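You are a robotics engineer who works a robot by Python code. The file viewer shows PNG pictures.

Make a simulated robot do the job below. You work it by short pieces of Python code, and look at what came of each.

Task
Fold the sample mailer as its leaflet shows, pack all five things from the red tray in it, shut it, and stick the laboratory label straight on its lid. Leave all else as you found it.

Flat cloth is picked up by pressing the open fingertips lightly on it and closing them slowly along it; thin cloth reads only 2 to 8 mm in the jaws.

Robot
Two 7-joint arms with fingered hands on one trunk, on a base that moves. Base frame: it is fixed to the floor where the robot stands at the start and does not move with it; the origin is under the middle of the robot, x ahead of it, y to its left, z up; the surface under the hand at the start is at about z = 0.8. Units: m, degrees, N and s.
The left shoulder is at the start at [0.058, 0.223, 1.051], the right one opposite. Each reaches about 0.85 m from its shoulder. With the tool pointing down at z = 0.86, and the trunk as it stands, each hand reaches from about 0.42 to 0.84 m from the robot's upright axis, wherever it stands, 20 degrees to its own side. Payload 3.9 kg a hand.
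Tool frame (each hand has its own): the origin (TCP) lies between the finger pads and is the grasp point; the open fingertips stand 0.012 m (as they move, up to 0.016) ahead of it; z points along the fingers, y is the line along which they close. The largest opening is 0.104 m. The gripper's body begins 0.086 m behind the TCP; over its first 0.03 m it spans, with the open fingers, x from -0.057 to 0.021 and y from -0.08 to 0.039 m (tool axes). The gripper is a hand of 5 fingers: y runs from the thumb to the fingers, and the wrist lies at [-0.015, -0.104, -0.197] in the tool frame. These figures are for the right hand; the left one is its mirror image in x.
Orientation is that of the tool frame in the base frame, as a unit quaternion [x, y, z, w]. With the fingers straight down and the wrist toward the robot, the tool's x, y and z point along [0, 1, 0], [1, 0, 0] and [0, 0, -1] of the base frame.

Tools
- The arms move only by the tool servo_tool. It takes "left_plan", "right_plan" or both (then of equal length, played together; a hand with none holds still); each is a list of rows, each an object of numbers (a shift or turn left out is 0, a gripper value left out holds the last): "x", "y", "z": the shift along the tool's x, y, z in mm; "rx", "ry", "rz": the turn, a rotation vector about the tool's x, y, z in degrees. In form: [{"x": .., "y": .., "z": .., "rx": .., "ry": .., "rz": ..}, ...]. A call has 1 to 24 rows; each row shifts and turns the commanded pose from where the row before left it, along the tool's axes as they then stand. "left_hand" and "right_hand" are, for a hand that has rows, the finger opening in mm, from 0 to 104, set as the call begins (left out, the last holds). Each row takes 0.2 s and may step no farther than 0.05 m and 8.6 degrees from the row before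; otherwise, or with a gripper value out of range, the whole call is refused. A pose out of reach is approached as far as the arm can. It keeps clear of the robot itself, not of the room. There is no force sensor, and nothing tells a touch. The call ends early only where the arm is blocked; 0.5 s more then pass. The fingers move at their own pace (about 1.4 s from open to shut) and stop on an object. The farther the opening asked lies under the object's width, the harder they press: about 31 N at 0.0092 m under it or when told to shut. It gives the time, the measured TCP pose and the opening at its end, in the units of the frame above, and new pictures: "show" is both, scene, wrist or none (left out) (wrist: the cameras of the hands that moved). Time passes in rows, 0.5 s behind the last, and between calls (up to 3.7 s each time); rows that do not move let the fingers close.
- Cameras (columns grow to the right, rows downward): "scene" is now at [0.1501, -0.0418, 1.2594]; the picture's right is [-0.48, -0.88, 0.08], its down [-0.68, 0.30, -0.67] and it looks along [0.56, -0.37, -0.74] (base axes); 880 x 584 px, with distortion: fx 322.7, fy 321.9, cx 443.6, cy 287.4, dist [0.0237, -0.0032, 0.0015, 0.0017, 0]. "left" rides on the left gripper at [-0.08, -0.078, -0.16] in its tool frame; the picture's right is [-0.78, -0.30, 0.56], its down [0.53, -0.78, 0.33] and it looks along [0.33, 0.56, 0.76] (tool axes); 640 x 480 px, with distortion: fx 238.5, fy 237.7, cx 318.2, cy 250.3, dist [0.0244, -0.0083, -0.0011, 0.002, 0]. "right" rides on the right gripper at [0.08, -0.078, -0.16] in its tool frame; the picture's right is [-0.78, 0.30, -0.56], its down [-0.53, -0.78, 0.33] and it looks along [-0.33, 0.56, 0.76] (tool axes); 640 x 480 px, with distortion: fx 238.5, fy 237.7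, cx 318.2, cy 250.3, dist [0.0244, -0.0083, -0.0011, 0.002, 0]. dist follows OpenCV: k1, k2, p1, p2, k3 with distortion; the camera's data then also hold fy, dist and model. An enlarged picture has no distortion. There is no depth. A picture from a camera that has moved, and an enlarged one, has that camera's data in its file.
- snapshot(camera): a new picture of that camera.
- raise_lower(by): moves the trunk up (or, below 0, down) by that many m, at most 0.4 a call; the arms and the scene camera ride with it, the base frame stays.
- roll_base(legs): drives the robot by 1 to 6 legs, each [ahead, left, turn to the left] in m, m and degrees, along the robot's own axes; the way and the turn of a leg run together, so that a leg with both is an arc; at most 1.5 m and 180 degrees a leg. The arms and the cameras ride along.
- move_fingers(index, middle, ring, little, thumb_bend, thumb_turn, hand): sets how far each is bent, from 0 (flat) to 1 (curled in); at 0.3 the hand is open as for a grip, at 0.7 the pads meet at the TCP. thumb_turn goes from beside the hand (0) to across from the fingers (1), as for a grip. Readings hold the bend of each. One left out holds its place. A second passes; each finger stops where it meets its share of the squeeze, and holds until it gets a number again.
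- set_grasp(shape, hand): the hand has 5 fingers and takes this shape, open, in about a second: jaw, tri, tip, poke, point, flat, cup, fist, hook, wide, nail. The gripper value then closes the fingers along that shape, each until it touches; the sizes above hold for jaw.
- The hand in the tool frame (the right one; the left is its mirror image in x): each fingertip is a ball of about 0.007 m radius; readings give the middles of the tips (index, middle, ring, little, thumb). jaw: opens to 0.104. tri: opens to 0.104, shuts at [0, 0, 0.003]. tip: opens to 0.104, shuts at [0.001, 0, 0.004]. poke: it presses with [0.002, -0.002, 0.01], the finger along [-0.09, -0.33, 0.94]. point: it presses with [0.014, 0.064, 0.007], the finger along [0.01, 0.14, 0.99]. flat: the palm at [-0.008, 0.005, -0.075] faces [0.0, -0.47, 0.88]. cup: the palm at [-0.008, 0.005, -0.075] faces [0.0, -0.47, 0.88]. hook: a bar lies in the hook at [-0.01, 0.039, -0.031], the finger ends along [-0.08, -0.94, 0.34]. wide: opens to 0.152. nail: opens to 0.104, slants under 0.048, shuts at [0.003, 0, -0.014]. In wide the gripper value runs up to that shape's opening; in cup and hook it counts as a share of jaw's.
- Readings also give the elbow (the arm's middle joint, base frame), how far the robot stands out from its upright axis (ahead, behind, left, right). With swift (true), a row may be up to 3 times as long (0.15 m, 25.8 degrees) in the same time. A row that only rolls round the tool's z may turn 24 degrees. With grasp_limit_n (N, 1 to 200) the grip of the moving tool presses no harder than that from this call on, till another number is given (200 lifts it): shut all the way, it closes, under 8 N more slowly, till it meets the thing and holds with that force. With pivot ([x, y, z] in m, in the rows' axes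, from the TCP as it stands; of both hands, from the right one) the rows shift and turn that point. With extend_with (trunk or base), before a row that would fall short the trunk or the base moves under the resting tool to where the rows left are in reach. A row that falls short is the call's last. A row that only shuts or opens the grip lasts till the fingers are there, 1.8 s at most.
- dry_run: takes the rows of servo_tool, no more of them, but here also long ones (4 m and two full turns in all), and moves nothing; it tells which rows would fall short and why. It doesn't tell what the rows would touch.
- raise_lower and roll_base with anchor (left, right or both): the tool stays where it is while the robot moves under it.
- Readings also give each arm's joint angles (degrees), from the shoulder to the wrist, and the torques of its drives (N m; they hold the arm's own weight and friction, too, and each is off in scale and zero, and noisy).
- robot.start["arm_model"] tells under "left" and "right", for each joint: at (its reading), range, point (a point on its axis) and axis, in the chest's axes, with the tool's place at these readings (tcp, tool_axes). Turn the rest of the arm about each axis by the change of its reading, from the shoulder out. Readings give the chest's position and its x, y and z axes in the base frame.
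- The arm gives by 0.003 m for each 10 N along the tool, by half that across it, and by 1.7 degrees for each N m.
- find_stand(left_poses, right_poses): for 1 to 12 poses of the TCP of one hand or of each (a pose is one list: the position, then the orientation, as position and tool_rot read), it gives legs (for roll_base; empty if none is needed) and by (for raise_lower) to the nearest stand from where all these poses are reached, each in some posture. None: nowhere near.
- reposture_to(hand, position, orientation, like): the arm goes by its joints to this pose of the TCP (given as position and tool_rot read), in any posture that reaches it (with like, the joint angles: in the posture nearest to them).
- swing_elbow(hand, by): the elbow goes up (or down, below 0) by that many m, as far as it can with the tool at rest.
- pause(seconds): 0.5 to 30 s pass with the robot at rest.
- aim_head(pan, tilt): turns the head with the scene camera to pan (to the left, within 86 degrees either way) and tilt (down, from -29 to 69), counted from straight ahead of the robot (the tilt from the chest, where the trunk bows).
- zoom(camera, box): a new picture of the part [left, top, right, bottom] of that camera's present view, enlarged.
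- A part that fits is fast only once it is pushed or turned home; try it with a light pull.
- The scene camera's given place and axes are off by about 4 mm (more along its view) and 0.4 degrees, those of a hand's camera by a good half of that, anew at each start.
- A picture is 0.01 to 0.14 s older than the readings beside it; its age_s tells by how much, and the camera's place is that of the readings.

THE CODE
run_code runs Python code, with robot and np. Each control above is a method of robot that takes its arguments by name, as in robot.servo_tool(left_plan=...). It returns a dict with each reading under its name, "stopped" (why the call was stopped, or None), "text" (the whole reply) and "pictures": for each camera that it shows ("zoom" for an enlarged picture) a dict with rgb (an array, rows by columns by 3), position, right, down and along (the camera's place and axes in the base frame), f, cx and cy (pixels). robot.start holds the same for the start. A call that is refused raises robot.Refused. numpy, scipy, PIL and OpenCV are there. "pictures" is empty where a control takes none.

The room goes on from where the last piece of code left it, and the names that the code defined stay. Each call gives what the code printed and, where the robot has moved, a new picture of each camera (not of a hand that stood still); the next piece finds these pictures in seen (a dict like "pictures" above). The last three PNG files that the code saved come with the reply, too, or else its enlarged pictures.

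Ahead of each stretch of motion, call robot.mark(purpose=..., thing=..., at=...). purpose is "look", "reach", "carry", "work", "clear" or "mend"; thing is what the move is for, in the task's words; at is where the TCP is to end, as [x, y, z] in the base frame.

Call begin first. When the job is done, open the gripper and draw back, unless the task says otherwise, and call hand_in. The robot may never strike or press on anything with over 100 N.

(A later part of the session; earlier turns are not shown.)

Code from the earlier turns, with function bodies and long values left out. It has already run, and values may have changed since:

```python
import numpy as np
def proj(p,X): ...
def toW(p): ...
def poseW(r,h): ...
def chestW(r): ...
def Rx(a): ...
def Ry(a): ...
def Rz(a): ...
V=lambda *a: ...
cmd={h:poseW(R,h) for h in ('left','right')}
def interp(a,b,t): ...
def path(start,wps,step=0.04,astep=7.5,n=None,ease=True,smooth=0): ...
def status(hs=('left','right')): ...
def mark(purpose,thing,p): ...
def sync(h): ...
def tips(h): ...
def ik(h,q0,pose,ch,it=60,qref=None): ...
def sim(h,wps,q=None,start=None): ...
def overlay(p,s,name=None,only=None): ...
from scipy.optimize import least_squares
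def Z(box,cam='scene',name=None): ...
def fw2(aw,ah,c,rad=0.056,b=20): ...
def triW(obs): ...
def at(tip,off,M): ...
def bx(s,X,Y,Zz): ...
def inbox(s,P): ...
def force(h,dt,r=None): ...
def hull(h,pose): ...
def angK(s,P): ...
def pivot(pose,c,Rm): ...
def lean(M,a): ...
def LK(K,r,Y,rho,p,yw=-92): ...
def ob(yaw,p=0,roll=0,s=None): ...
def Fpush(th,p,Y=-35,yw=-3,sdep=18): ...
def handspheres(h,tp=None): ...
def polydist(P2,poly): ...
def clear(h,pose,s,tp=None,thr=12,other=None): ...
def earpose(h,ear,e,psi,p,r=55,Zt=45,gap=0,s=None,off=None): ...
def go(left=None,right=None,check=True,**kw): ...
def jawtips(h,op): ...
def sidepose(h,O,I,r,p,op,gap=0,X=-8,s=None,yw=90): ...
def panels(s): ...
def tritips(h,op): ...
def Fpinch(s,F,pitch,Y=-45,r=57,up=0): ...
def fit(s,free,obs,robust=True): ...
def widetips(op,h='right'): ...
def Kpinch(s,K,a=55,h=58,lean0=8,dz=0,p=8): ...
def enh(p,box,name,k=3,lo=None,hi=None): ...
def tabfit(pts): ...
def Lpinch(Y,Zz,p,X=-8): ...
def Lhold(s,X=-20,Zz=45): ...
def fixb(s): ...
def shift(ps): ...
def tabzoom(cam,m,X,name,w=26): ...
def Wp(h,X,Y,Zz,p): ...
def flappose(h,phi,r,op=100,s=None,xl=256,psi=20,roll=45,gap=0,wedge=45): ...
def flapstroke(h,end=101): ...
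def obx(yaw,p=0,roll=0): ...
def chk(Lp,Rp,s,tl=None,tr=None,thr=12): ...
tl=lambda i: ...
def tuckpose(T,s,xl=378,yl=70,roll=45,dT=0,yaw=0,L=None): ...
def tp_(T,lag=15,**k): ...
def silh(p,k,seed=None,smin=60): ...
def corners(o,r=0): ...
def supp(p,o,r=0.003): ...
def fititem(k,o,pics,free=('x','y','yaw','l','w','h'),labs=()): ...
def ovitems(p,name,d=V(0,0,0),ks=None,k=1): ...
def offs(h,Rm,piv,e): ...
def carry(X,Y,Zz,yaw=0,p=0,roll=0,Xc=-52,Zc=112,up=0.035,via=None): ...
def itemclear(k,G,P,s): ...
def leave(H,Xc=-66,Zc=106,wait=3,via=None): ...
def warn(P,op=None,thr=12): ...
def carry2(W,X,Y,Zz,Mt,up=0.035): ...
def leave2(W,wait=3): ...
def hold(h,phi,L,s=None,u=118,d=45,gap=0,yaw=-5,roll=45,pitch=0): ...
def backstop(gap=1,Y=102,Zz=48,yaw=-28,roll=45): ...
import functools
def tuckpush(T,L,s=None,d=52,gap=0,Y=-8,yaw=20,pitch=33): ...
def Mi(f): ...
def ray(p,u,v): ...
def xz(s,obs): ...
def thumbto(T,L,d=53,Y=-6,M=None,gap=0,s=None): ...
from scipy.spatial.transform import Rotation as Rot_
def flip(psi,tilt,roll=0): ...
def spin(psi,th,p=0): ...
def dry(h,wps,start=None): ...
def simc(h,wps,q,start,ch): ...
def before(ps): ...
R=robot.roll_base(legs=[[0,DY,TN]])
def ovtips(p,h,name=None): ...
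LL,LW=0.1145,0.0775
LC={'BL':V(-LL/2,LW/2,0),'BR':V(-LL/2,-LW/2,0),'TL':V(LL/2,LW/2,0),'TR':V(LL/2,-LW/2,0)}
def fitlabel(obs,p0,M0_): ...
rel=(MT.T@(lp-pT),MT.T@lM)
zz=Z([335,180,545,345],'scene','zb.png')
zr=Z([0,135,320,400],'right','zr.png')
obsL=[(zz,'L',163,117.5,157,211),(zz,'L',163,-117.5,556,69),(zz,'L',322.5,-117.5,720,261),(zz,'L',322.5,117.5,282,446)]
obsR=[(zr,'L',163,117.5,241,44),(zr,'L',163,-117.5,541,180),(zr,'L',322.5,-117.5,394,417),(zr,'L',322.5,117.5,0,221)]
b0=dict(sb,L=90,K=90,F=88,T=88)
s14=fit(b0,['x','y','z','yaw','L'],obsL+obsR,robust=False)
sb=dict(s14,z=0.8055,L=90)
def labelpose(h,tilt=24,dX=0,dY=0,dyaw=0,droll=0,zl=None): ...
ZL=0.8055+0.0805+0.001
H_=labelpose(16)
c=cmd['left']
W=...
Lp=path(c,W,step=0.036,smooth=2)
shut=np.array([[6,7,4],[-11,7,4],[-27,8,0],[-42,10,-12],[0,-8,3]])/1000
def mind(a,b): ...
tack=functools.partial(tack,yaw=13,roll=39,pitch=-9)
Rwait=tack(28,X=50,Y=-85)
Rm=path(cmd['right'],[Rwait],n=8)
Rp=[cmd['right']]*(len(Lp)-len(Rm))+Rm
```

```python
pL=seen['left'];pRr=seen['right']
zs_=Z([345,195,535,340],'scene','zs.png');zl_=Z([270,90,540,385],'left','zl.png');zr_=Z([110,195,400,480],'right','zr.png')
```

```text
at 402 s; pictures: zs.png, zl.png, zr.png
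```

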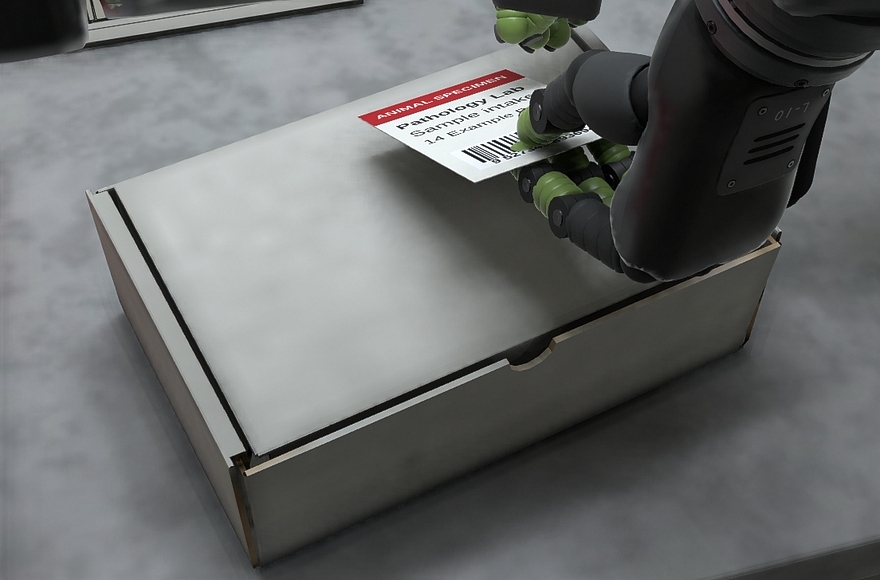

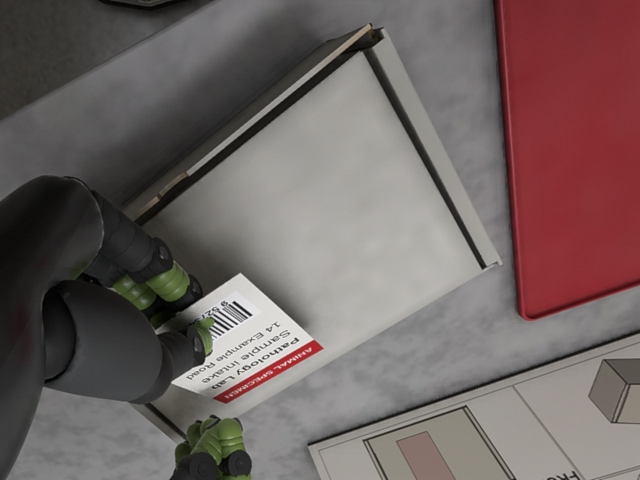

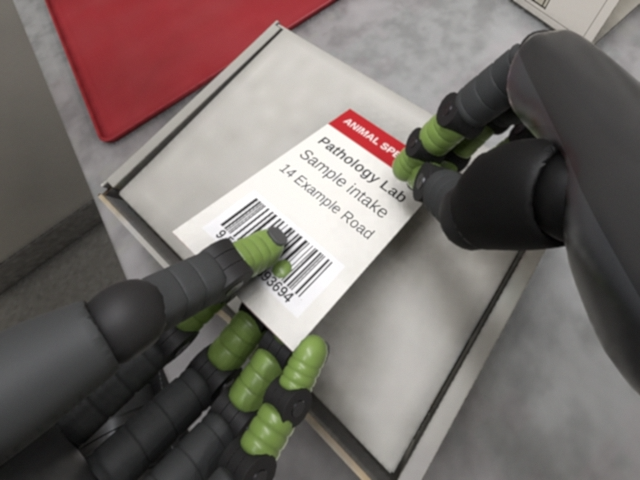

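```python
def bundle(bobs,lobs,s,lp0,lM0,freeL=True,show=True):
    cams=[];
    for o in bobs+lobs:
        if not any(o[0] is c for c in cams): cams.append(o[0])
    Q=[toW(c) for c in cams];ci=lambda p:[i for i,c in enumerate(cams) if c is p][0]
    def unpack(v):
        t=dict(s,x=s['x']+v[0]/1000,y=s['y']+v[1]/1000,yaw=s['yaw']+v[2],L=s['L']+v[3],F=s['F']+v[4],z=s['z']+v[5]/1000)
        return t,lp0+v[6:9]/1000,Rot_.from_rotvec(np.radians(v[9:12])).as_matrix()@lM0
    def pr(i,v,P):
        w=v[12+6*i:18+6*i];q=Q[i];o=q['position'];P2=Rot_.from_rotvec(np.radians(w[3:])).as_matrix()@(P-o)+o+w[:3]/1000
        return proj(q,P2)[0],np.dot(P-o,q['along'])*1000/cams[i]['f']
    def f(v):
        t,p,M=unpack(v);Pn=panels(t);r=[]
        for c,n,x,y,zo,u,w in bobs:
            U,k=pr(ci(c),v,(Pn[n][0]@V(x,y,zo,1))[:3]/1000);r+=list((U-V(u,w))*k/1.0)
        for c,kk,u,w in lobs:
            U,k=pr(ci(c),v,p+M@LC[kk]);r+=list((U-V(u,w))*k/0.6)
        for i in range(len(cams)): r+=list(v[12+6*i:15+6*i]/3)+list(v[15+6*i:18+6*i]/0.35)
        r+=[v[3]/2,v[4]/3,v[5]/1.0]
        return np.array(r)
    r=least_squares(f,np.zeros(12+6*len(cams)),loss='soft_l1',f_scale=1.5);t,p,M=unpack(r.x)
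    if show:
        print({k:round(t[k],4) for k in ('x','y','z','yaw','L','F')},'res',r.fun[:2*len(bobs+lobs)].round(1).reshape(-1,2).tolist());print('cam',r.x[12:].round(1).reshape(-1,6).tolist())
        A=panels(t)['L'][0]
        for k in LC:
            l=np.linalg.inv(A)@np.append((p+M@LC[k])*1000,1);print(k,inbox(t,p+M@LC[k])[0],'above lid',round(-l[2]-1,1))
        print('yaw/tilt/roll',Rot_.from_matrix(Rz(-t['yaw'])@M).as_euler('ZYX',degrees=True).round(1))
    return t,p,M
bobs=[(zs_,'L',163,117.5,-1,114,188),(zs_,'L',322.5,117.5,-1,257,455),(zs_,'F',-162.5,125,0,246,471),(zs_,'F',-162.5,-125,0,779,243),(zs_,'F',-82.5,125,-1,255,567),(zs_,'F',-82.5,-125,-1,744,347),(zs_,'Ol',82.7,209.2,-1,87,191),(zs_,'F',-152,0,0,531,367),
(zl_,'L',322.5,117.5,-1,362,51),(zl_,'L',163,117.5,-1,482,268),(zl_,'F',-162.5,125,0,371,26),(zl_,'Ol',82.7,209.2,-1,501,263),(zl_,'F',-162.5,10,0,187,175),(zl_,'F',-162.5,-10,0,160,200),
(zr_,'L',322.5,117.5,-1,117,191),(zr_,'L',163,117.5,-1,286,29),(zr_,'L',322.5,-117.5,-1,392,476),(zr_,'F',-162.5,125,0,101,196),(zr_,'Ol',82.7,209.2,-1,277,20)]
lobs=[(zs_,'TL',358,116),(zs_,'TR',506,69),(zs_,'BL',473,182),(zl_,'BL',241,273),(zl_,'TL',324,349),(zl_,'TR',226,404),(zr_,'TL',350,109),(zr_,'BL',173,232),(zr_,'BR',293,351)]
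pT,MT=poseW(R,'left')
t15,lp,lM=bundle(bobs,lobs,sb,pT+MT@rel[0],MT@rel[1])
print((MT.T@(lp-pT)).round(4),rel[0].round(4))
```

```text
{'x': np.float64(0.5097), 'y': np.float64(-0.1816), 'z': np.float64(0.805), 'yaw': np.float64(12.7448), 'L': np.float64(91.077), 'F': np.float64(87.936)} res [[0.0, -2.0], [-0.7, -1.8], [-0.3, 0.5], [0.4, -0.4], [5.0, 1.3], [-0.3, 2.5], [0.2, 0.5], [-0.7, -1.1], [0.6, 0.9], [0.1, 2.6], [-0.4, 0.2], [0.3, -1.1], [-0.4, 0.6], [-0.5, -1.0], [1.1, 0.2], [-0.5, -0.2], [-0.4, -0.5], [-0.5, -0.8], [-1.4, 1.9], [-1.4, 0.7], [0.9, -0.5], [-0.0, 0.2], [0.2, 0.1], [0.7, -1.2], [-0.7, 0.3], [0.6, -0.6], [-0.6, -0.7], [1.2, 1.5]]
cam [[2.1, -3.1, -1.2, -0.2, -0.2, 0.0], [-1.1, 3.3, -0.8, 0.1, 0.1, 0.2], [-0.4, -0.1, -4.1, -0.4, -0.0, -0.4]]
BL [-52.7  10.2 149.2] above lid 71.2
BR [-52.8 -67.3 146.5] above lid 68.5
TL [ 50.8  11.7 100.2] above lid 20.3
TR [ 50.6 -65.8  97.5] above lid 17.6
yaw/tilt/roll [ 0.8 25.3  2.2]
[ 0.002  -0.007   0.0392] [ 0.0012 -0.0065  0.0463]
at 402 s; pictures: none, as the robot has not moved
```

```python
sb=dict(t15);rel=(MT.T@(lp-pT),MT.T@lM)
A=panels(sb)['L'][0];ZL=(A@V(163+25,0,-1,1))[2]/1000;print(ZL)
e=pT-cmd['left'][0];dM=MT@cmd['left'][1].T
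def cl(ps): return (ps[0]-e,dM.T@ps[1])
Lp=[cl(labelpose(h_,dyaw=-0.3,dX=dx_,dY=dy_)) for h_,dx_,dy_ in ((16,-3,-3),(11,-0.5,-0.5),(6,0,0),(2.5,0,0),(0.5,0,0))]
print(clear('left',labelpose(0),sb,thr=25),mind(cmd['right'],Lp[-1]))
go(left=Lp,show='both')
zs_=Z([345,195,535,340],'scene','zs.png');zl_=Z([270,90,540,385],'left','zl.png');zr_=Z([110,195,400,480],'right','zr.png')
```

```text
0.886059814896336
 ('th', 'ring', 51)
left p [ 0.4827 -0.2055  0.9223] ypr [-167.1  -59.    -3.5] err mm [-0.4 -1.4 -3. ] deg 0.3 open 0.0 jaw q [104.4, -5.0, -94.7, 81.5, 78.9, -96.7, -70.7] elb [0.4  0.05 1.13]
at 403 s; pictures: scene, left, zs.png, zl.png, zr.png
```

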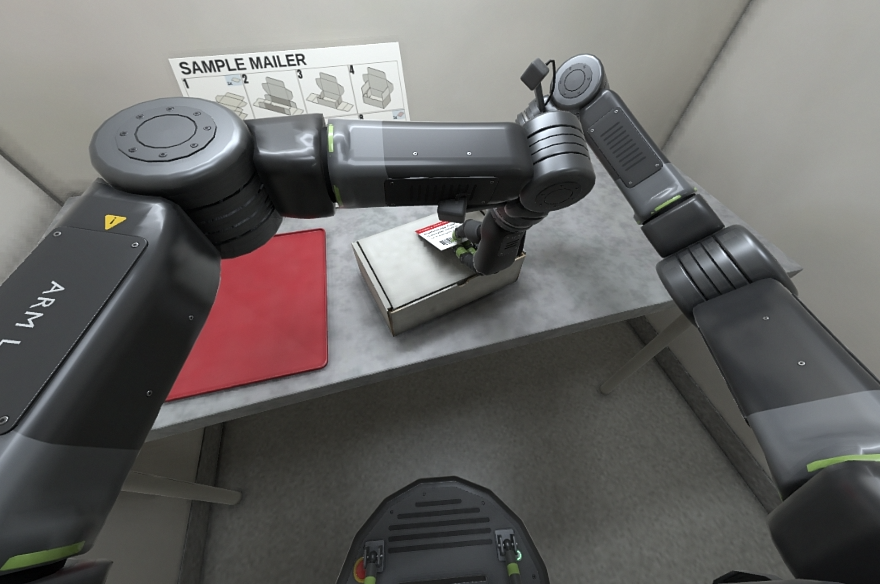

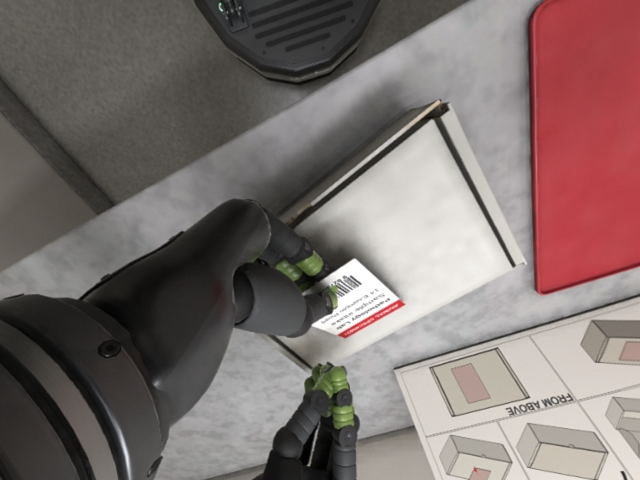

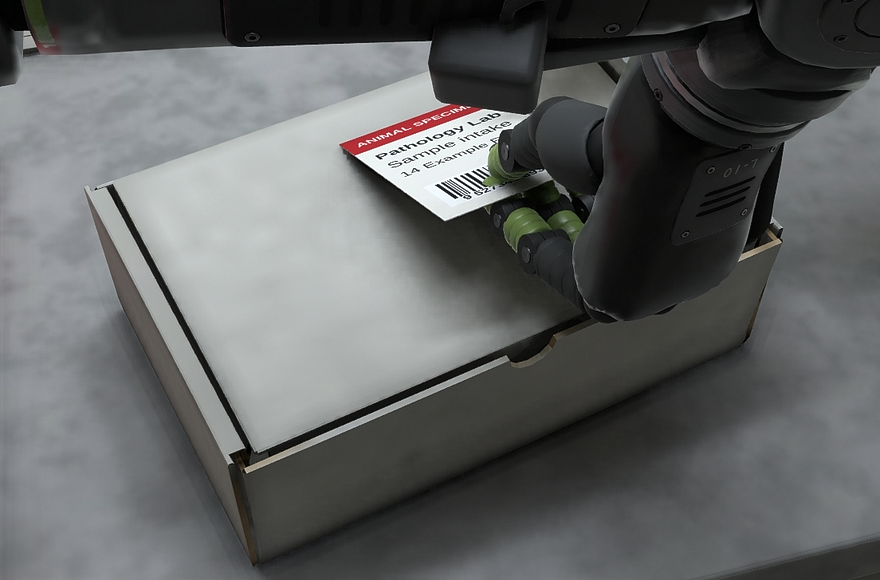

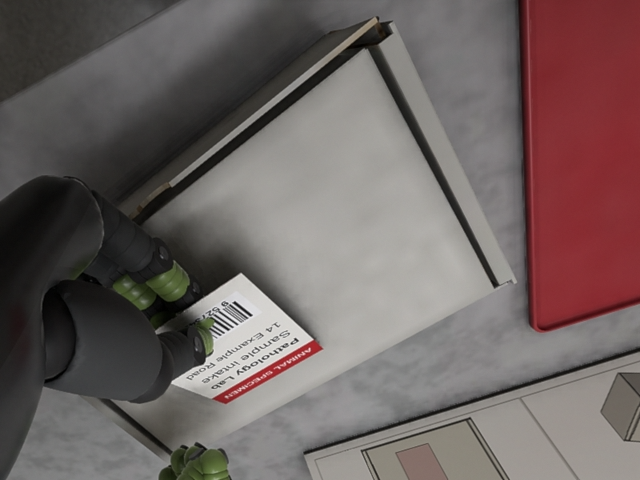

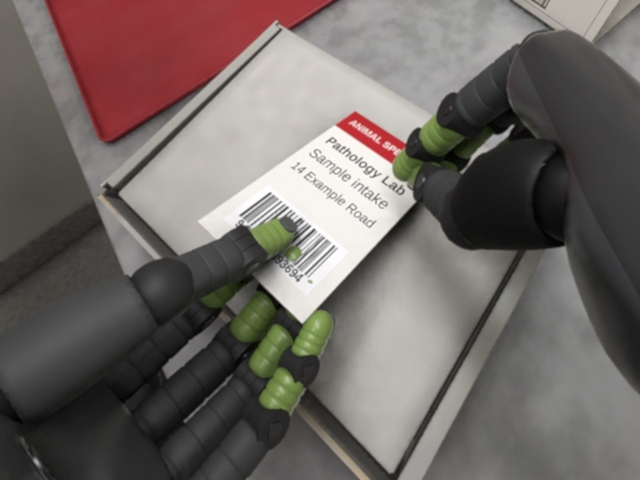

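```python
bobs=[(zs_,'L',163,117.5,-1,113,184),(zs_,'L',322.5,117.5,-1,256,452),(zs_,'F',-162.5,125,0,245,468),(zs_,'F',-162.5,-125,0,779,240),(zs_,'F',-82.5,-125,-1,744,344),(zs_,'Ol',82.7,209.2,-1,85,187),(zs_,'F',-152,0,0,531,364),
(zl_,'L',322.5,117.5,-1,367,48),(zl_,'L',163,117.5,-1,495,288),(zl_,'F',-162.5,125,0,378,19),(zl_,'Ol',82.7,209.2,-1,515,282),(zl_,'F',-162.5,10,0,170,185),(zl_,'F',-162.5,-10,0,141,209),
(zr_,'L',322.5,117.5,-1,117,191),(zr_,'L',163,117.5,-1,286,29),(zr_,'L',322.5,-117.5,-1,392,476),(zr_,'F',-162.5,125,0,101,196),(zr_,'Ol',82.7,209.2,-1,277,20)]
lobs=[(zs_,'TL',339,145),(zs_,'BL',444,221),(zl_,'BL',241,273),(zl_,'TL',324,349),(zl_,'TR',226,404),(zr_,'TL',356,111),(zr_,'BL',198,221),(zr_,'BR',303,323)]
pT,MT=poseW(R,'left')
t16,lp,lM=bundle(bobs,lobs,sb,pT+MT@rel[0],MT@rel[1])
print(inbox(t16,tips('right')),R['right_fingertips'])
```

```text
{'x': np.float64(0.5096), 'y': np.float64(-0.1814), 'z': np.float64(0.8045), 'yaw': np.float64(12.7431), 'L': np.float64(91.1137), 'F': np.float64(87.8836)} res [[0.0, -1.1], [-0.4, -1.1], [-0.0, 1.3], [0.9, -0.4], [0.2, 2.6], [0.5, 1.5], [-0.5, -0.7], [0.7, 0.8], [-0.2, 1.4], [-0.4, 0.3], [0.8, -1.6], [-0.2, 0.5], [-0.4, 0.3], [1.1, 0.1], [-0.4, -0.4], [-0.2, -0.3], [-0.6, -0.9], [-1.3, 1.7], [-0.5, -0.1], [0.0, -0.2], [0.5, -0.4], [0.0, -1.7], [-0.8, 0.7], [0.3, -0.4], [-0.5, -0.4], [1.1, 1.0]]
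cam [[1.8, -2.9, -1.6, -0.3, -0.3, 0.1], [-1.5, 3.6, -0.7, 0.3, 0.1, 0.1], [0.1, -0.4, -3.3, -0.5, -0.0, -0.4]]
BL [-47.5  19.6 126.9] above lid 49.3
BR [-47.5 -57.9 128.1] above lid 50.5
TL [56.8 18.9 79.7] above lid 0.1
TR [ 56.8 -58.6  80.9] above lid 1.3
yaw/tilt/roll [-0.4 24.3 -1. ]
[[ 33.6 -54.8 135.8]
 [ 36.3 -67.6 126.4]
 [ 41.  -82.8 116.5]
 [ 50.  -98.6 117. ]
 [ 35.8 -63.3 133.3]] [[0.0072, 0.0024, 0.0037], [-0.0089, 0.0019, 0.0028], [-0.0275, 0.0027, 0.0004], [-0.0407, 0.0061, -0.0116], [-0.0012, 0.0021, 0.0001]]
at 403 s; pictures: none, as the robot has not moved
```

```python
sb=dict(t16);shut=np.array(R['right_fingertips']);A=panels(sb)['L'][0];ZL=(A@V(163+38,0,-1,1))[2]/1000;print(ZL)
er=poseW(R,'right')[0]-cmd['right'][0]
def tk(g,X=44,Y=-25): ps=tack(g,X=X,Y=Y);return (ps[0]-er,ps[1])
Rp=[tk(27,47,-72),tk(25,45,-48),tk(19,44,-30),tk(12,44,-25),tk(6),tk(2),tk(-1),tk(-2)]
print([mind(p,poseW(R,'left')) for p in Rp[::2]],inbox(sb,Rp[-1][0]+er+shut@Rp[-1][1].T))
mark('work','laboratory label',Rp[-1][0])
go(right=Rp,show='both')
zl_=Z([280,230,440,390],'left','zl.png');zs_=Z([400,195,500,275],'scene','zs.png')
print(inbox(sb,tips('right')))
```

```text
0.8853101348801057
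[('idx', 'th', 50), ('th', 'th', 46), ('th', 'th', 45), ('th', 'th', 43)] [[ 32.2  10.9 103.7]
 [ 34.8  -1.9  94.3]
 [ 39.5 -17.1  84.3]
 [ 48.5 -32.9  84.8]
 [ 34.4   2.4 101.2]]
right p [ 0.5431 -0.1708  0.9158] ypr [26.6 -7.5 38.8] err mm [1.5 0.4 7.5] deg 1.2 open 0.0 wide q [73.4, 20.0, -48.9, 69.6, 91.8, -78.2, 10.3] elb [ 0.27 -0.44  0.98]
[[ 34.9  11.3 111.2]
 [ 37.7  -1.6 101.9]
 [ 41.  -18.9  94.6]
 [ 51.5 -32.6  92.6]
 [ 37.2   2.7 108.8]]
at 405 s; pictures: scene, right, zl.png, zs.png
```

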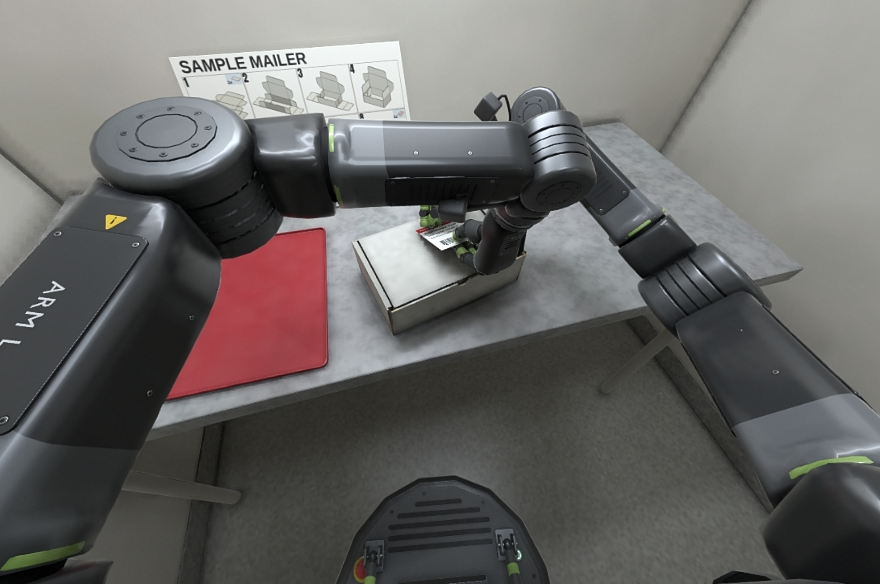

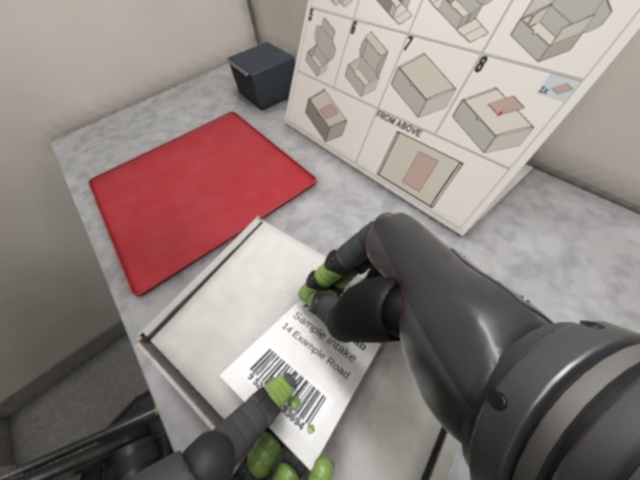

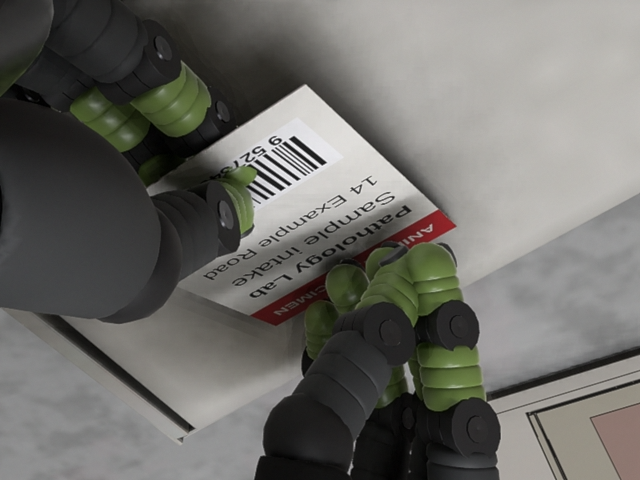

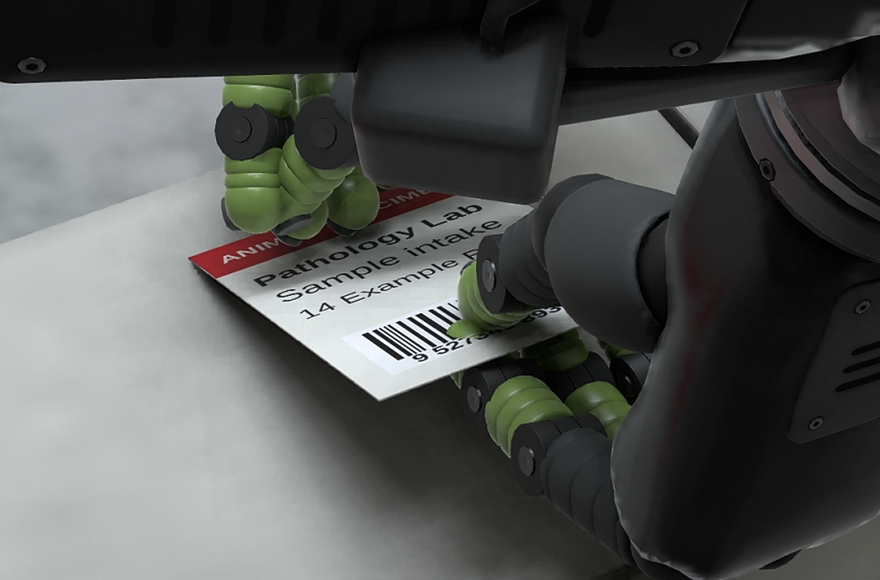

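```python
c=cmd['left'];Rb=Rz(sb['yaw'])
Lp=[c]*3+[(c[0]+Rb@V(-a,0,b)/1000,c[1]) for a,b in ((3,-1),(9,-3),(17,-5),(27,-6),(39,-5),(52,-1),(60,4))]
print([(i,x) for i,x in enumerate([clear('left',ps,sb,jawtips('left',20),thr=14) for ps in Lp]) if x])
mark('clear','laboratory label',Lp[-1][0])
go(left=Lp,lh=20,show='both')
R=robot.pause(0.5);status()
zl_=Z([280,200,480,400],'left','zl.png');zs_=Z([345,195,535,340],'scene','zs.png')
print(inbox(sb,tips('right')))
```

```text
[(4, 'F:mid 11'), (5, 'F:mid 10, L:mid 13, T:mid 13'), (6, 'F:mid 10, L:mid 12, T:mid 13'), (7, 'F:mid 11, L:mid 14, T:mid 14')]
left p [ 0.4238 -0.2204  0.9296] ypr [-167.3  -59.1   -3.5] err mm [-0.8 -3.   0.3] deg 0.4 open 0.02 jaw q [104.9, -8.9, -92.5, 86.8, 80.6, -100.4, -62.0] elb [0.39 0.03 1.13]
Traceback (most recent call last):
  File "code263", line 6, in <module>
    R=robot.pause(0.5);status()
TypeError: Robot.__getattr__.<locals>.call() takes 0 positional arguments but 1 was given
at 408 s; pictures: scene, right, left
```

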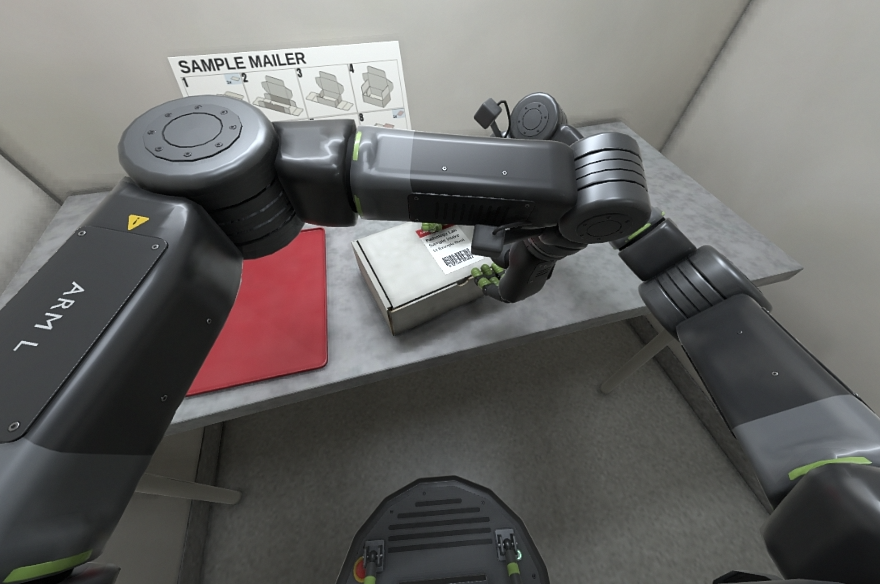

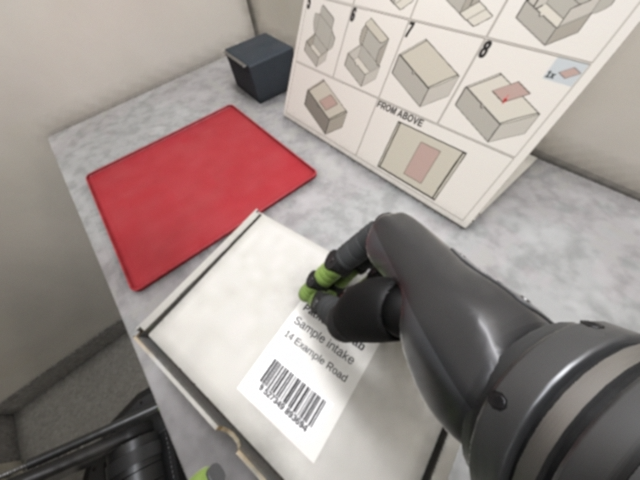

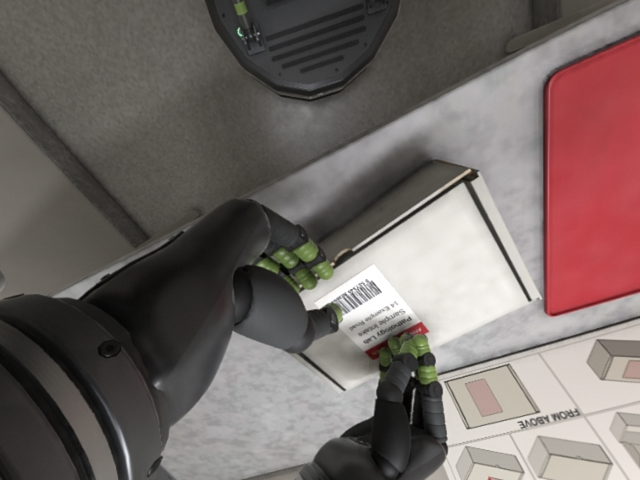

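```python
status()
zl_=Z([290,160,560,400],'left','zl.png');zr_=Z([120,200,400,480],'right','zr.png')
print(inbox(sb,tips('right')))
```

```text
left p [ 0.4238 -0.2204  0.9296] ypr [-167.3  -59.1   -3.5] err mm [-0.8 -3.   0.3] deg 0.4 open 0.02 jaw q [104.9, -8.9, -92.5, 86.8, 80.6, -100.4, -62.0] elb [0.39 0.03 1.13]
right p [ 0.5395 -0.1738  0.909 ] ypr [25.9 -8.6 39. ] err mm [-2.1 -2.5  0.7] deg 0.3 open 0.0 wide q [72.8, 20.3, -49.1, 69.9, 91.6, -78.3, 10.6] elb [ 0.26 -0.44  0.98]
[[ 30.7   9.1 104.4]
 [ 33.3  -3.7  95. ]
 [ 38.  -18.6  85.1]
 [ 45.8 -36.7  85. ]
 [ 32.9   0.6 101.9]]
at 408 s; pictures: zl.png, zr.png
```

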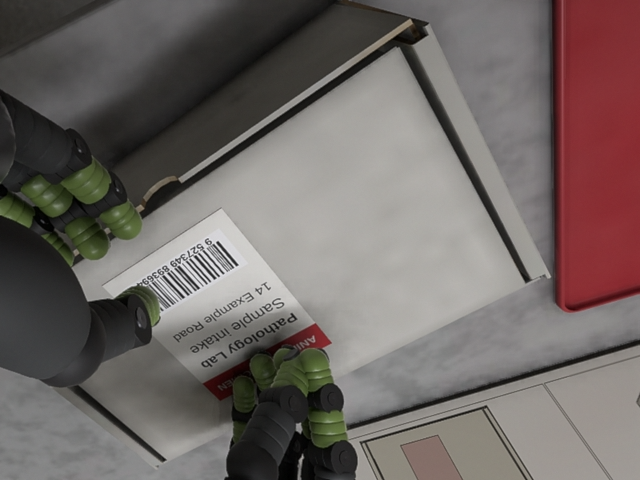

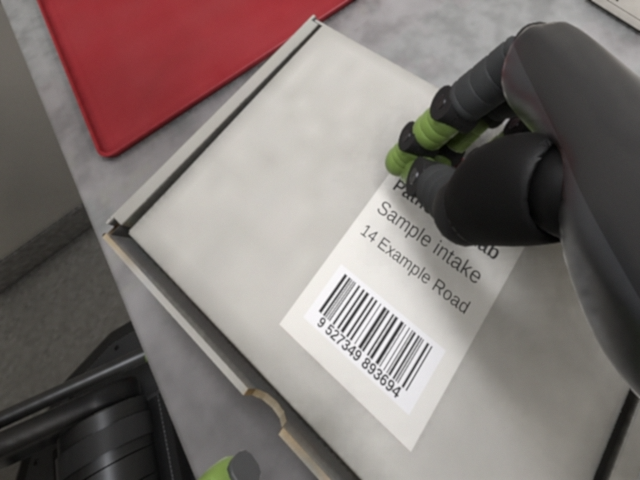

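```python
bobs=[(zl_,'L',322.5,117.5,-1,397,45),(zl_,'L',163,117.5,-1,527,281),(zl_,'L',163,-117.5,-1,166,461),(zl_,'F',-162.5,125,0,412,20),(zl_,'Ol',82.7,209.2,-1,550,276),(zl_,'F',-162.5,10,0,179,179),(zl_,'F',-162.5,-10,0,141,207),
(zr_,'L',322.5,117.5,-1,128,234),(zr_,'L',163,117.5,-1,322,24),(zr_,'F',-162.5,125,0,106,236),(zr_,'Ol',82.7,209.2,-1,313,15),(zr_,'F',-162.5,10,0,248,392),(zr_,'F',-162.5,-10,0,282,432)]
lobs=[(zl_,'BL',221,208),(zl_,'TL',331,343),(zl_,'TR',220,401),(zl_,'BR',103,286),(zr_,'BL',280,323),(zr_,'BR',411,451)]
p0=bx(sb,0,-20,80);t17,lp,lM=bundle(bobs,lobs,sb,p0,Rz(sb['yaw']))
```

```text
{'x': np.float64(0.5082), 'y': np.float64(-0.1809), 'z': np.float64(0.8044), 'yaw': np.float64(12.6602), 'L': np.float64(91.6628), 'F': np.float64(88.5473)} res [[0.0, 0.5], [-0.8, 2.2], [0.4, 0.2], [-0.3, 0.3], [-0.0, -1.2], [-0.9, 1.5], [1.0, -0.6], [0.3, -0.9], [0.5, 0.5], [-0.7, -0.5], [-2.2, 1.3], [-0.1, 0.9], [-0.9, -1.0], [1.3, -0.8], [2.0, -0.5], [-0.9, 0.0], [-2.1, 0.2], [-0.1, -0.8], [2.1, 0.6]]
cam [[-0.3, 1.6, -0.3, 0.2, 0.0, 0.2], [0.7, -1.5, -2.6, -0.0, -0.3, -0.1]]
BL [-57.8  18.7  75.6] above lid -0.2
BR [-57.7 -58.8  75.3] above lid -0.5
TL [56.7 18.9 78.3] above lid -0.8
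TR [ 56.8 -58.6  78.1] above lid -1.0
yaw/tilt/roll [ 0.1 -1.4  0.2]
at 408 s; pictures: none, as the robot has not moved
```

```python
sb=dict(t17);A=panels(sb)['L'][0];ZM=(A@V(163+82,0,-1,1))[2]/1000;print(ZM)
er=poseW(R,'right')[0]-cmd['right'][0];er[2]=0
Mu=obx(0,2.5,0)
def up(Y,g,X=0): p=bx(sb,X,Y,0);p[2]=ZM+0.011+g/1000;return (p-er,Mu)
c=cmd['left'];LE=(V(0.43,0.13,1.0),flip(4,25))
Lp=path(c,[(c[0]+V(-0.004,0.05,0.04),c[1]),LE],step=0.04,smooth=1)
c=cmd['right'];r1=(c[0]+V(0,0,0.012),c[1])
Rm=path(c,[r1,up(2,16)],n=9,smooth=1)+[up(2,7),up(2,0),up(2,-5),up(2,-7)]
Rp=[c]*5+Rm;print(len(Lp),len(Rp))
for i in range(len(Rp)):
    l=Lp[min(i,len(Lp)-1)];print(i,mind(Rp[i],l),clear('right',Rp[i],sb,thr=6),'|',clear('left',l,sb,jawtips('left',20 if i<1 else 70),thr=10))
sim('left',[LE]);sim('right',[up(2,16),up(2,-7),up(-36,-7)])
```

```text
0.8834820001376171
11 18
0 ('thb', 'th', 94) L:lit -2 | 
1 ('thb', 'th', 102) L:lit -2 | 
2 ('idx', 'ring', 115) L:lit -2 | 
3 ('idx', 'ring', 120) L:lit -2 | 
4 ('idx', 'ring', 133) L:lit -2 | 
5 ('idx', 'lit', 149)  | 
6 ('idx', 'lit', 170)  | 
7 ('idx', 'lit', 196)  | 
8 ('cam', 'palm', 208)  | 
9 ('cam', 'palm', 216)  | 
10 ('cam', 'palm', 217)  | 
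11 ('cam', 'palm', 196)  | 
12 ('cam', 'palm', 179)  | 
13 ('cam', 'palm', 168)  | 
14 ('cam', 'palm', 168)  | 
15 ('cam', 'palm', 167) L:idx 0 | 
16 ('cam', 'palm', 167) L:idx -5 | 
17 ('cam', 'palm', 167) L:idx -7 | 
[0.43 0.13 1.  ] [-176.  -65.    0.] q [128  64 -99 144  85 -92 -85] err 4 1 elb [0.29 0.41 1.17] wr [0.3  0.11 1.18]
[ 0.51  -0.176  0.91 ] [12.7  2.5  0. ] q [ 80  27 -67 107  49 -83  48] err 0 0 elb [ 0.26 -0.47  1.01] wr [ 0.4  -0.22  1.1 ]
[ 0.51  -0.176  0.887] [12.7  2.5  0. ] q [ 78  27 -68 107  47 -80  49] err 0 0 elb [ 0.25 -0.47  1.  ] wr [ 0.4  -0.22  1.08]
[ 0.518 -0.214  0.887] [12.7  2.5  0. ] q [ 77  32 -67 106  50 -77  44] err 0 0 elb [ 0.24 -0.49  1.  ] wr [ 0.41 -0.25  1.08]
at 408 s; pictures: none, as the robot has not moved
```

```python
c=cmd['left'];LE=(V(0.50,0.17,0.99),flip(4,25))
Lp=path(c,[(c[0]+V(-0.002,0.05,0.04),c[1]),LE],step=0.04,smooth=1)
mark('work','laboratory label',Rp[-1][0])
go(left=Lp,right=Rp,lh=70)
print(inbox(sb,tips('right')))
go(right=[Rp[-1]]*8,rh=84,show='both')
print(inbox(sb,tips('right')))
zr_=Z([200,170,460,430],'right','zr.png');zs_=Z([345,185,535,340],'scene','zs.png')
```

```text
left p [0.4984 0.1686 0.9893] ypr [-1.758e+02 -6.500e+01 -1.000e-01] err mm [-1.6 -1.4 -0.7] deg 0.2 open 0.0733 jaw q [112.5, 69.7, -91.1, 133.1, 76.0, -91.1, -101.8] elb [0.27 0.43 1.13]
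right p [ 0.5117 -0.1764  0.8918] ypr [12.6  3.1  0.3] err mm [1.8 0.1 4.3] deg 0.6 open 0.0 wide q [75.8, 26.4, -66.2, 106.3, 45.9, -80.7, 47.0] elb [ 0.25 -0.46  0.99]
[[  5.7  11.   83.2]
 [  6.4  -5.2  83.1]
 [  7.2 -23.5  85.2]
 [  8.1 -38.8  97.7]
 [  6.5   2.5  85.8]]
right p [ 0.5108 -0.1741  0.8914] ypr [13.   3.2  0.2] err mm [0.9 2.3 3.9] deg 0.8 open 0.0849 wide q [75.6, 26.5, -66.4, 106.6, 45.6, -80.5, 47.1] elb [ 0.25 -0.46  0.99]
[[ 53.   12.2  84.3]
 [ 53.6  -4.7  84.3]
 [ 54.5 -20.7  88.7]
 [ 50.8 -35.6 102.9]
 [-47.5   6.   79.6]]
at 416 s; pictures: scene, right, left, zr.png, zs.png
```

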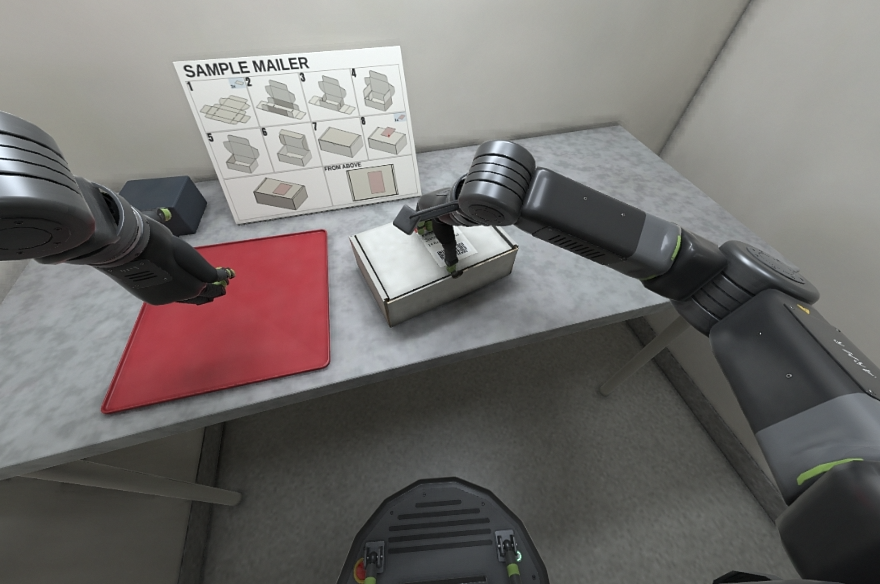

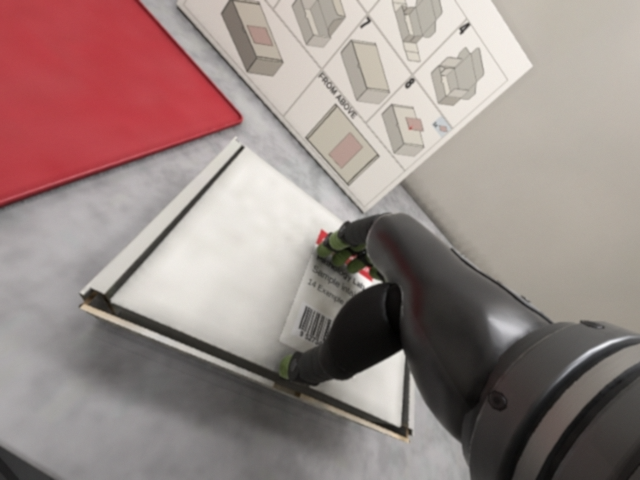

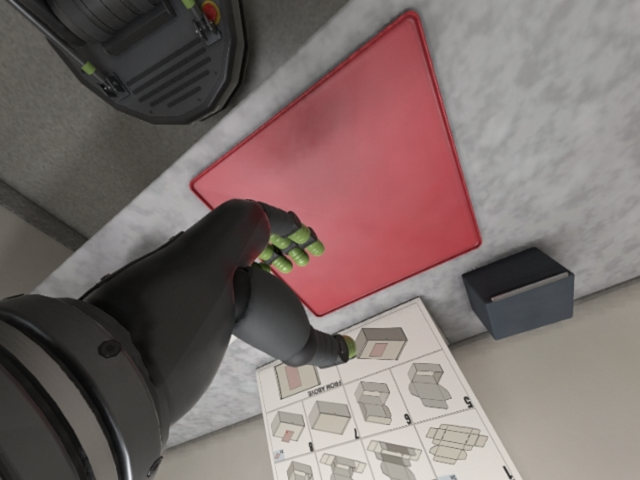

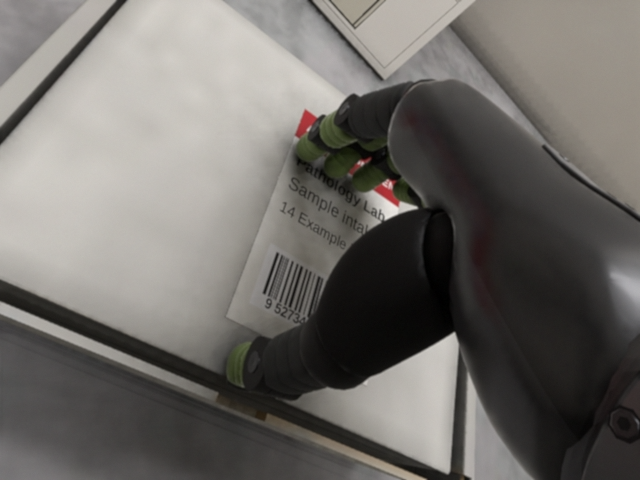

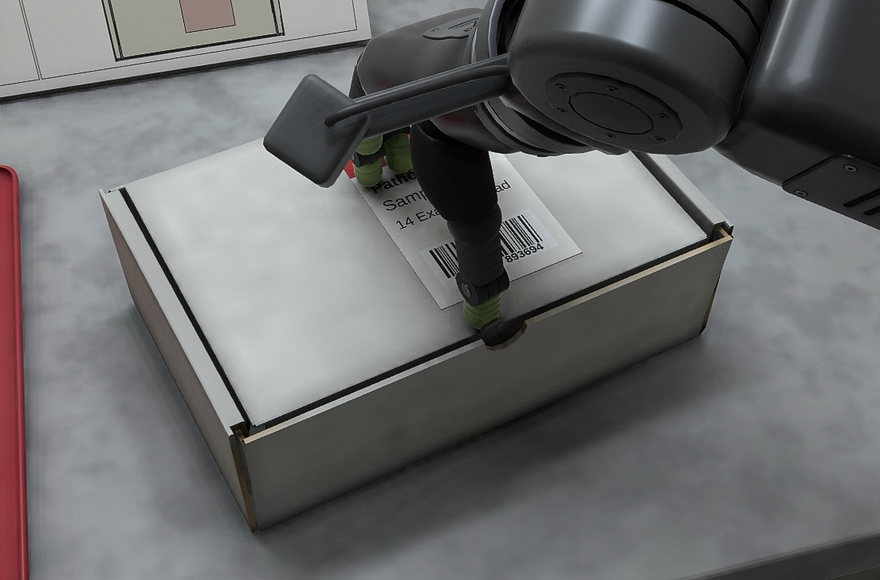

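```python
pRr=seen['right']
bobs=[(zs_,'L',163,117.5,-1,123,187),(zs_,'L',322.5,117.5,-1,254,426),(zs_,'L',322.5,-117.5,-1,708,237),(zs_,'F',-162.5,125,0,244,440),(zs_,'F',-162.5,-125,0,731,237),(zs_,'F',-82.5,-125,-1,701,334),(zs_,'Ol',82.7,209.2,-1,100,190),(zs_,'F',-152,0,0,505,346),
(pRr,'L',322.5,117.5,-1,109,300),(pRr,'L',163,117.5,-1,243,145),(pRr,'L',322.5,-117.5,-1,402,427),(pRr,'F',-162.5,125,0,80,306),(pRr,'F',-162.5,-125,0,409,441)]
lobs=[(zs_,'BL',441,309),(zs_,'BR',582,252),(zs_,'TL',344,168),(zr_,'BL',225,317),(zr_,'TL',305,109)]
s0=dict(sb,x=sb['x']+0.02,y=sb['y']+0.005)
t18,lp,lM=bundle(bobs,lobs,s0,bx(s0,0,-20,77),Rz(sb['yaw']))
print(inbox(t18,tips('right')))
```

```text
{'x': np.float64(0.5299), 'y': np.float64(-0.1761), 'z': np.float64(0.8046), 'yaw': np.float64(13.2031), 'L': np.float64(91.7593), 'F': np.float64(88.2746)} res [[0.9, -0.8], [0.1, -0.4], [-0.3, -0.9], [-0.0, 0.5], [0.1, -0.8], [-0.1, 3.2], [0.2, 1.5], [-0.9, -0.2], [-0.5, 0.2], [1.3, 0.5], [-0.7, -0.8], [-0.8, 0.1], [0.9, -0.1], [-1.0, 0.5], [6.1, 0.1], [-0.9, -0.6], [0.4, -0.4], [-0.4, 0.6]]
cam [[2.2, -2.8, -0.7, -0.1, -0.2, -0.1], [-0.1, -0.0, -1.1, 0.0, 0.0, -0.1], [-1.7, 2.6, 8.0, 0.1, -0.2, 0.0]]
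BL [-61.8  20.3  81. ] above lid 5.2
BR [-65.5 -57.1  83.1] above lid 7.5
TL [52.1 14.6 71.8] above lid -7.4
TR [ 48.4 -62.8  74. ] above lid -5.1
yaw/tilt/roll [-2.9  4.6 -1.6]
[[ 30.9  12.   84.3]
 [ 31.4  -4.9  84.3]
 [ 32.1 -20.9  88.7]
 [ 28.3 -35.8 102.9]
 [-69.6   6.8  79.6]]
at 416 s; pictures: none, as the robot has not moved
```

```python
def topic(z,p,u,v):
    o,r=ray(toW(z),u,v);return tuple(proj(toW(p),o+0.25*r)[0])
def lidlabel(bobs,lobs,s):
    cams=[]
    for o in bobs+lobs:
        if not any(o[0] is c for c in cams): cams.append(o[0])
    Q=[toW(c) for c in cams];ci=lambda p:[i for i,c in enumerate(cams) if c is p][0]
    def pr(i,v,P):
        w=v[9+6*i:15+6*i];q=Q[i];o=q['position'];P2=Rot_.from_rotvec(np.radians(w[3:])).as_matrix()@(P-o)+o+w[:3]/1000
        return proj(q,P2)[0],np.dot(P-o,q['along'])*1000/cams[i]['f']
    def st_(v): return dict(s,x=s['x']+v[0]/1000,y=s['y']+v[1]/1000,yaw=s['yaw']+v[2],L=s['L']+v[3],F=s['F']+v[4],z=s['z']+v[5]/1000)
    def f(v):
        Pn=panels(st_(v));r=[]
        for c,n,x,y,zo,u,w in bobs:
            U,k=pr(ci(c),v,(Pn[n][0]@V(x,y,zo,1))[:3]/1000);r+=list((U-V(u,w))*k)
        for c,kk,u,w in lobs:
            l=Rz(v[8])@LC[kk]*1000+V(v[6],v[7],0)
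            U,k=pr(ci(c),v,(Pn['L'][0]@V(163+82.5-l[0],l[1],-1.3,1))[:3]/1000);r+=list((U-V(u,w))*k/0.6)
        for i in range(len(cams)): r+=list(v[9+6*i:12+6*i]/3)+list(v[12+6*i:15+6*i]/0.35)
        return np.array(r+[v[3]/2,v[4]/3,v[5]/1.0])
    v0=np.zeros(9+6*len(cams));v0[7]=-20
    r=least_squares(f,v0,loss='soft_l1',f_scale=1.5);t=st_(r.x)
    print({k:round(float(t[k]),4) for k in ('x','y','z','yaw','L','F')},'label X,Y,yaw',r.x[6:9].round(1),'res',r.fun[:2*len(bobs+lobs)].round(1).reshape(-1,2).tolist());return t
lobs=[(zs_,'BL',441,309),(zs_,'BR',582,252),(zs_,'TL',344,168),(pRr,'BL',*topic(zr_,pRr,225,317)),(pRr,'TL',*topic(zr_,pRr,305,109))]
t18=lidlabel(bobs,lobs,t18)
```

```text
{'x': 0.5316, 'y': -0.1777, 'z': 0.8045, 'yaw': 13.1469, 'L': 91.4109, 'F': 88.2424} label X,Y,yaw [ -2.3 -21.5  -0.8] res [[1.2, -0.3], [-0.0, -0.8], [-0.4, -1.2], [0.0, 0.6], [-0.1, -0.4], [-0.2, 3.6], [0.5, 2.0], [-1.0, 0.1], [-0.4, 0.0], [1.2, 1.0], [-0.3, -0.8], [-0.6, 0.1], [0.5, -0.3], [0.1, 0.7], [3.4, 0.4], [-6.7, -11.9], [-0.4, 0.3], [0.5, -0.3]]
at 416 s; pictures: none, as the robot has not moved
```

```python
sb=dict(t18);Mu=obx(0,1.5,0);er=V(0.001,0.001,0)
c=cmd['right'];r1=(c[0]+V(0,0,0.009),c[1]);r2=(c[0]+V(0.002,-0.002,0.017),c[1])
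Rp=[r1,r2,interp(r2,up(-28,11),0.5),up(-28,11),up(-28,5),up(-28,-1),up(-28,-7),up(-28,-12)]+[up(-28,-13)]*4
mark('work','laboratory label',Rp[-1][0])
go(right=Rp,rh=74,show='both')
print(inbox(sb,tips('right')))
zs_=Z([345,185,535,340],'scene','zs.png')
```

```text
right p [ 0.5374 -0.206   0.8936] ypr [13.4  2.4 -0.1] err mm [ 0.4 -0.  12.1] deg 0.9 open 0.0728 wide q [77.8, 28.4, -65.6, 100.6, 50.1, -77.1, 40.4] elb [ 0.25 -0.47  1.  ]
[[ 43.8 -22.4  85.9]
 [ 42.  -39.9  85.8]
 [ 44.3 -55.4  88.9]
 [ 45.  -70.5 103.6]
 [-45.9 -28.8  82.6]]
at 418 s; pictures: scene, right, zs.png
```

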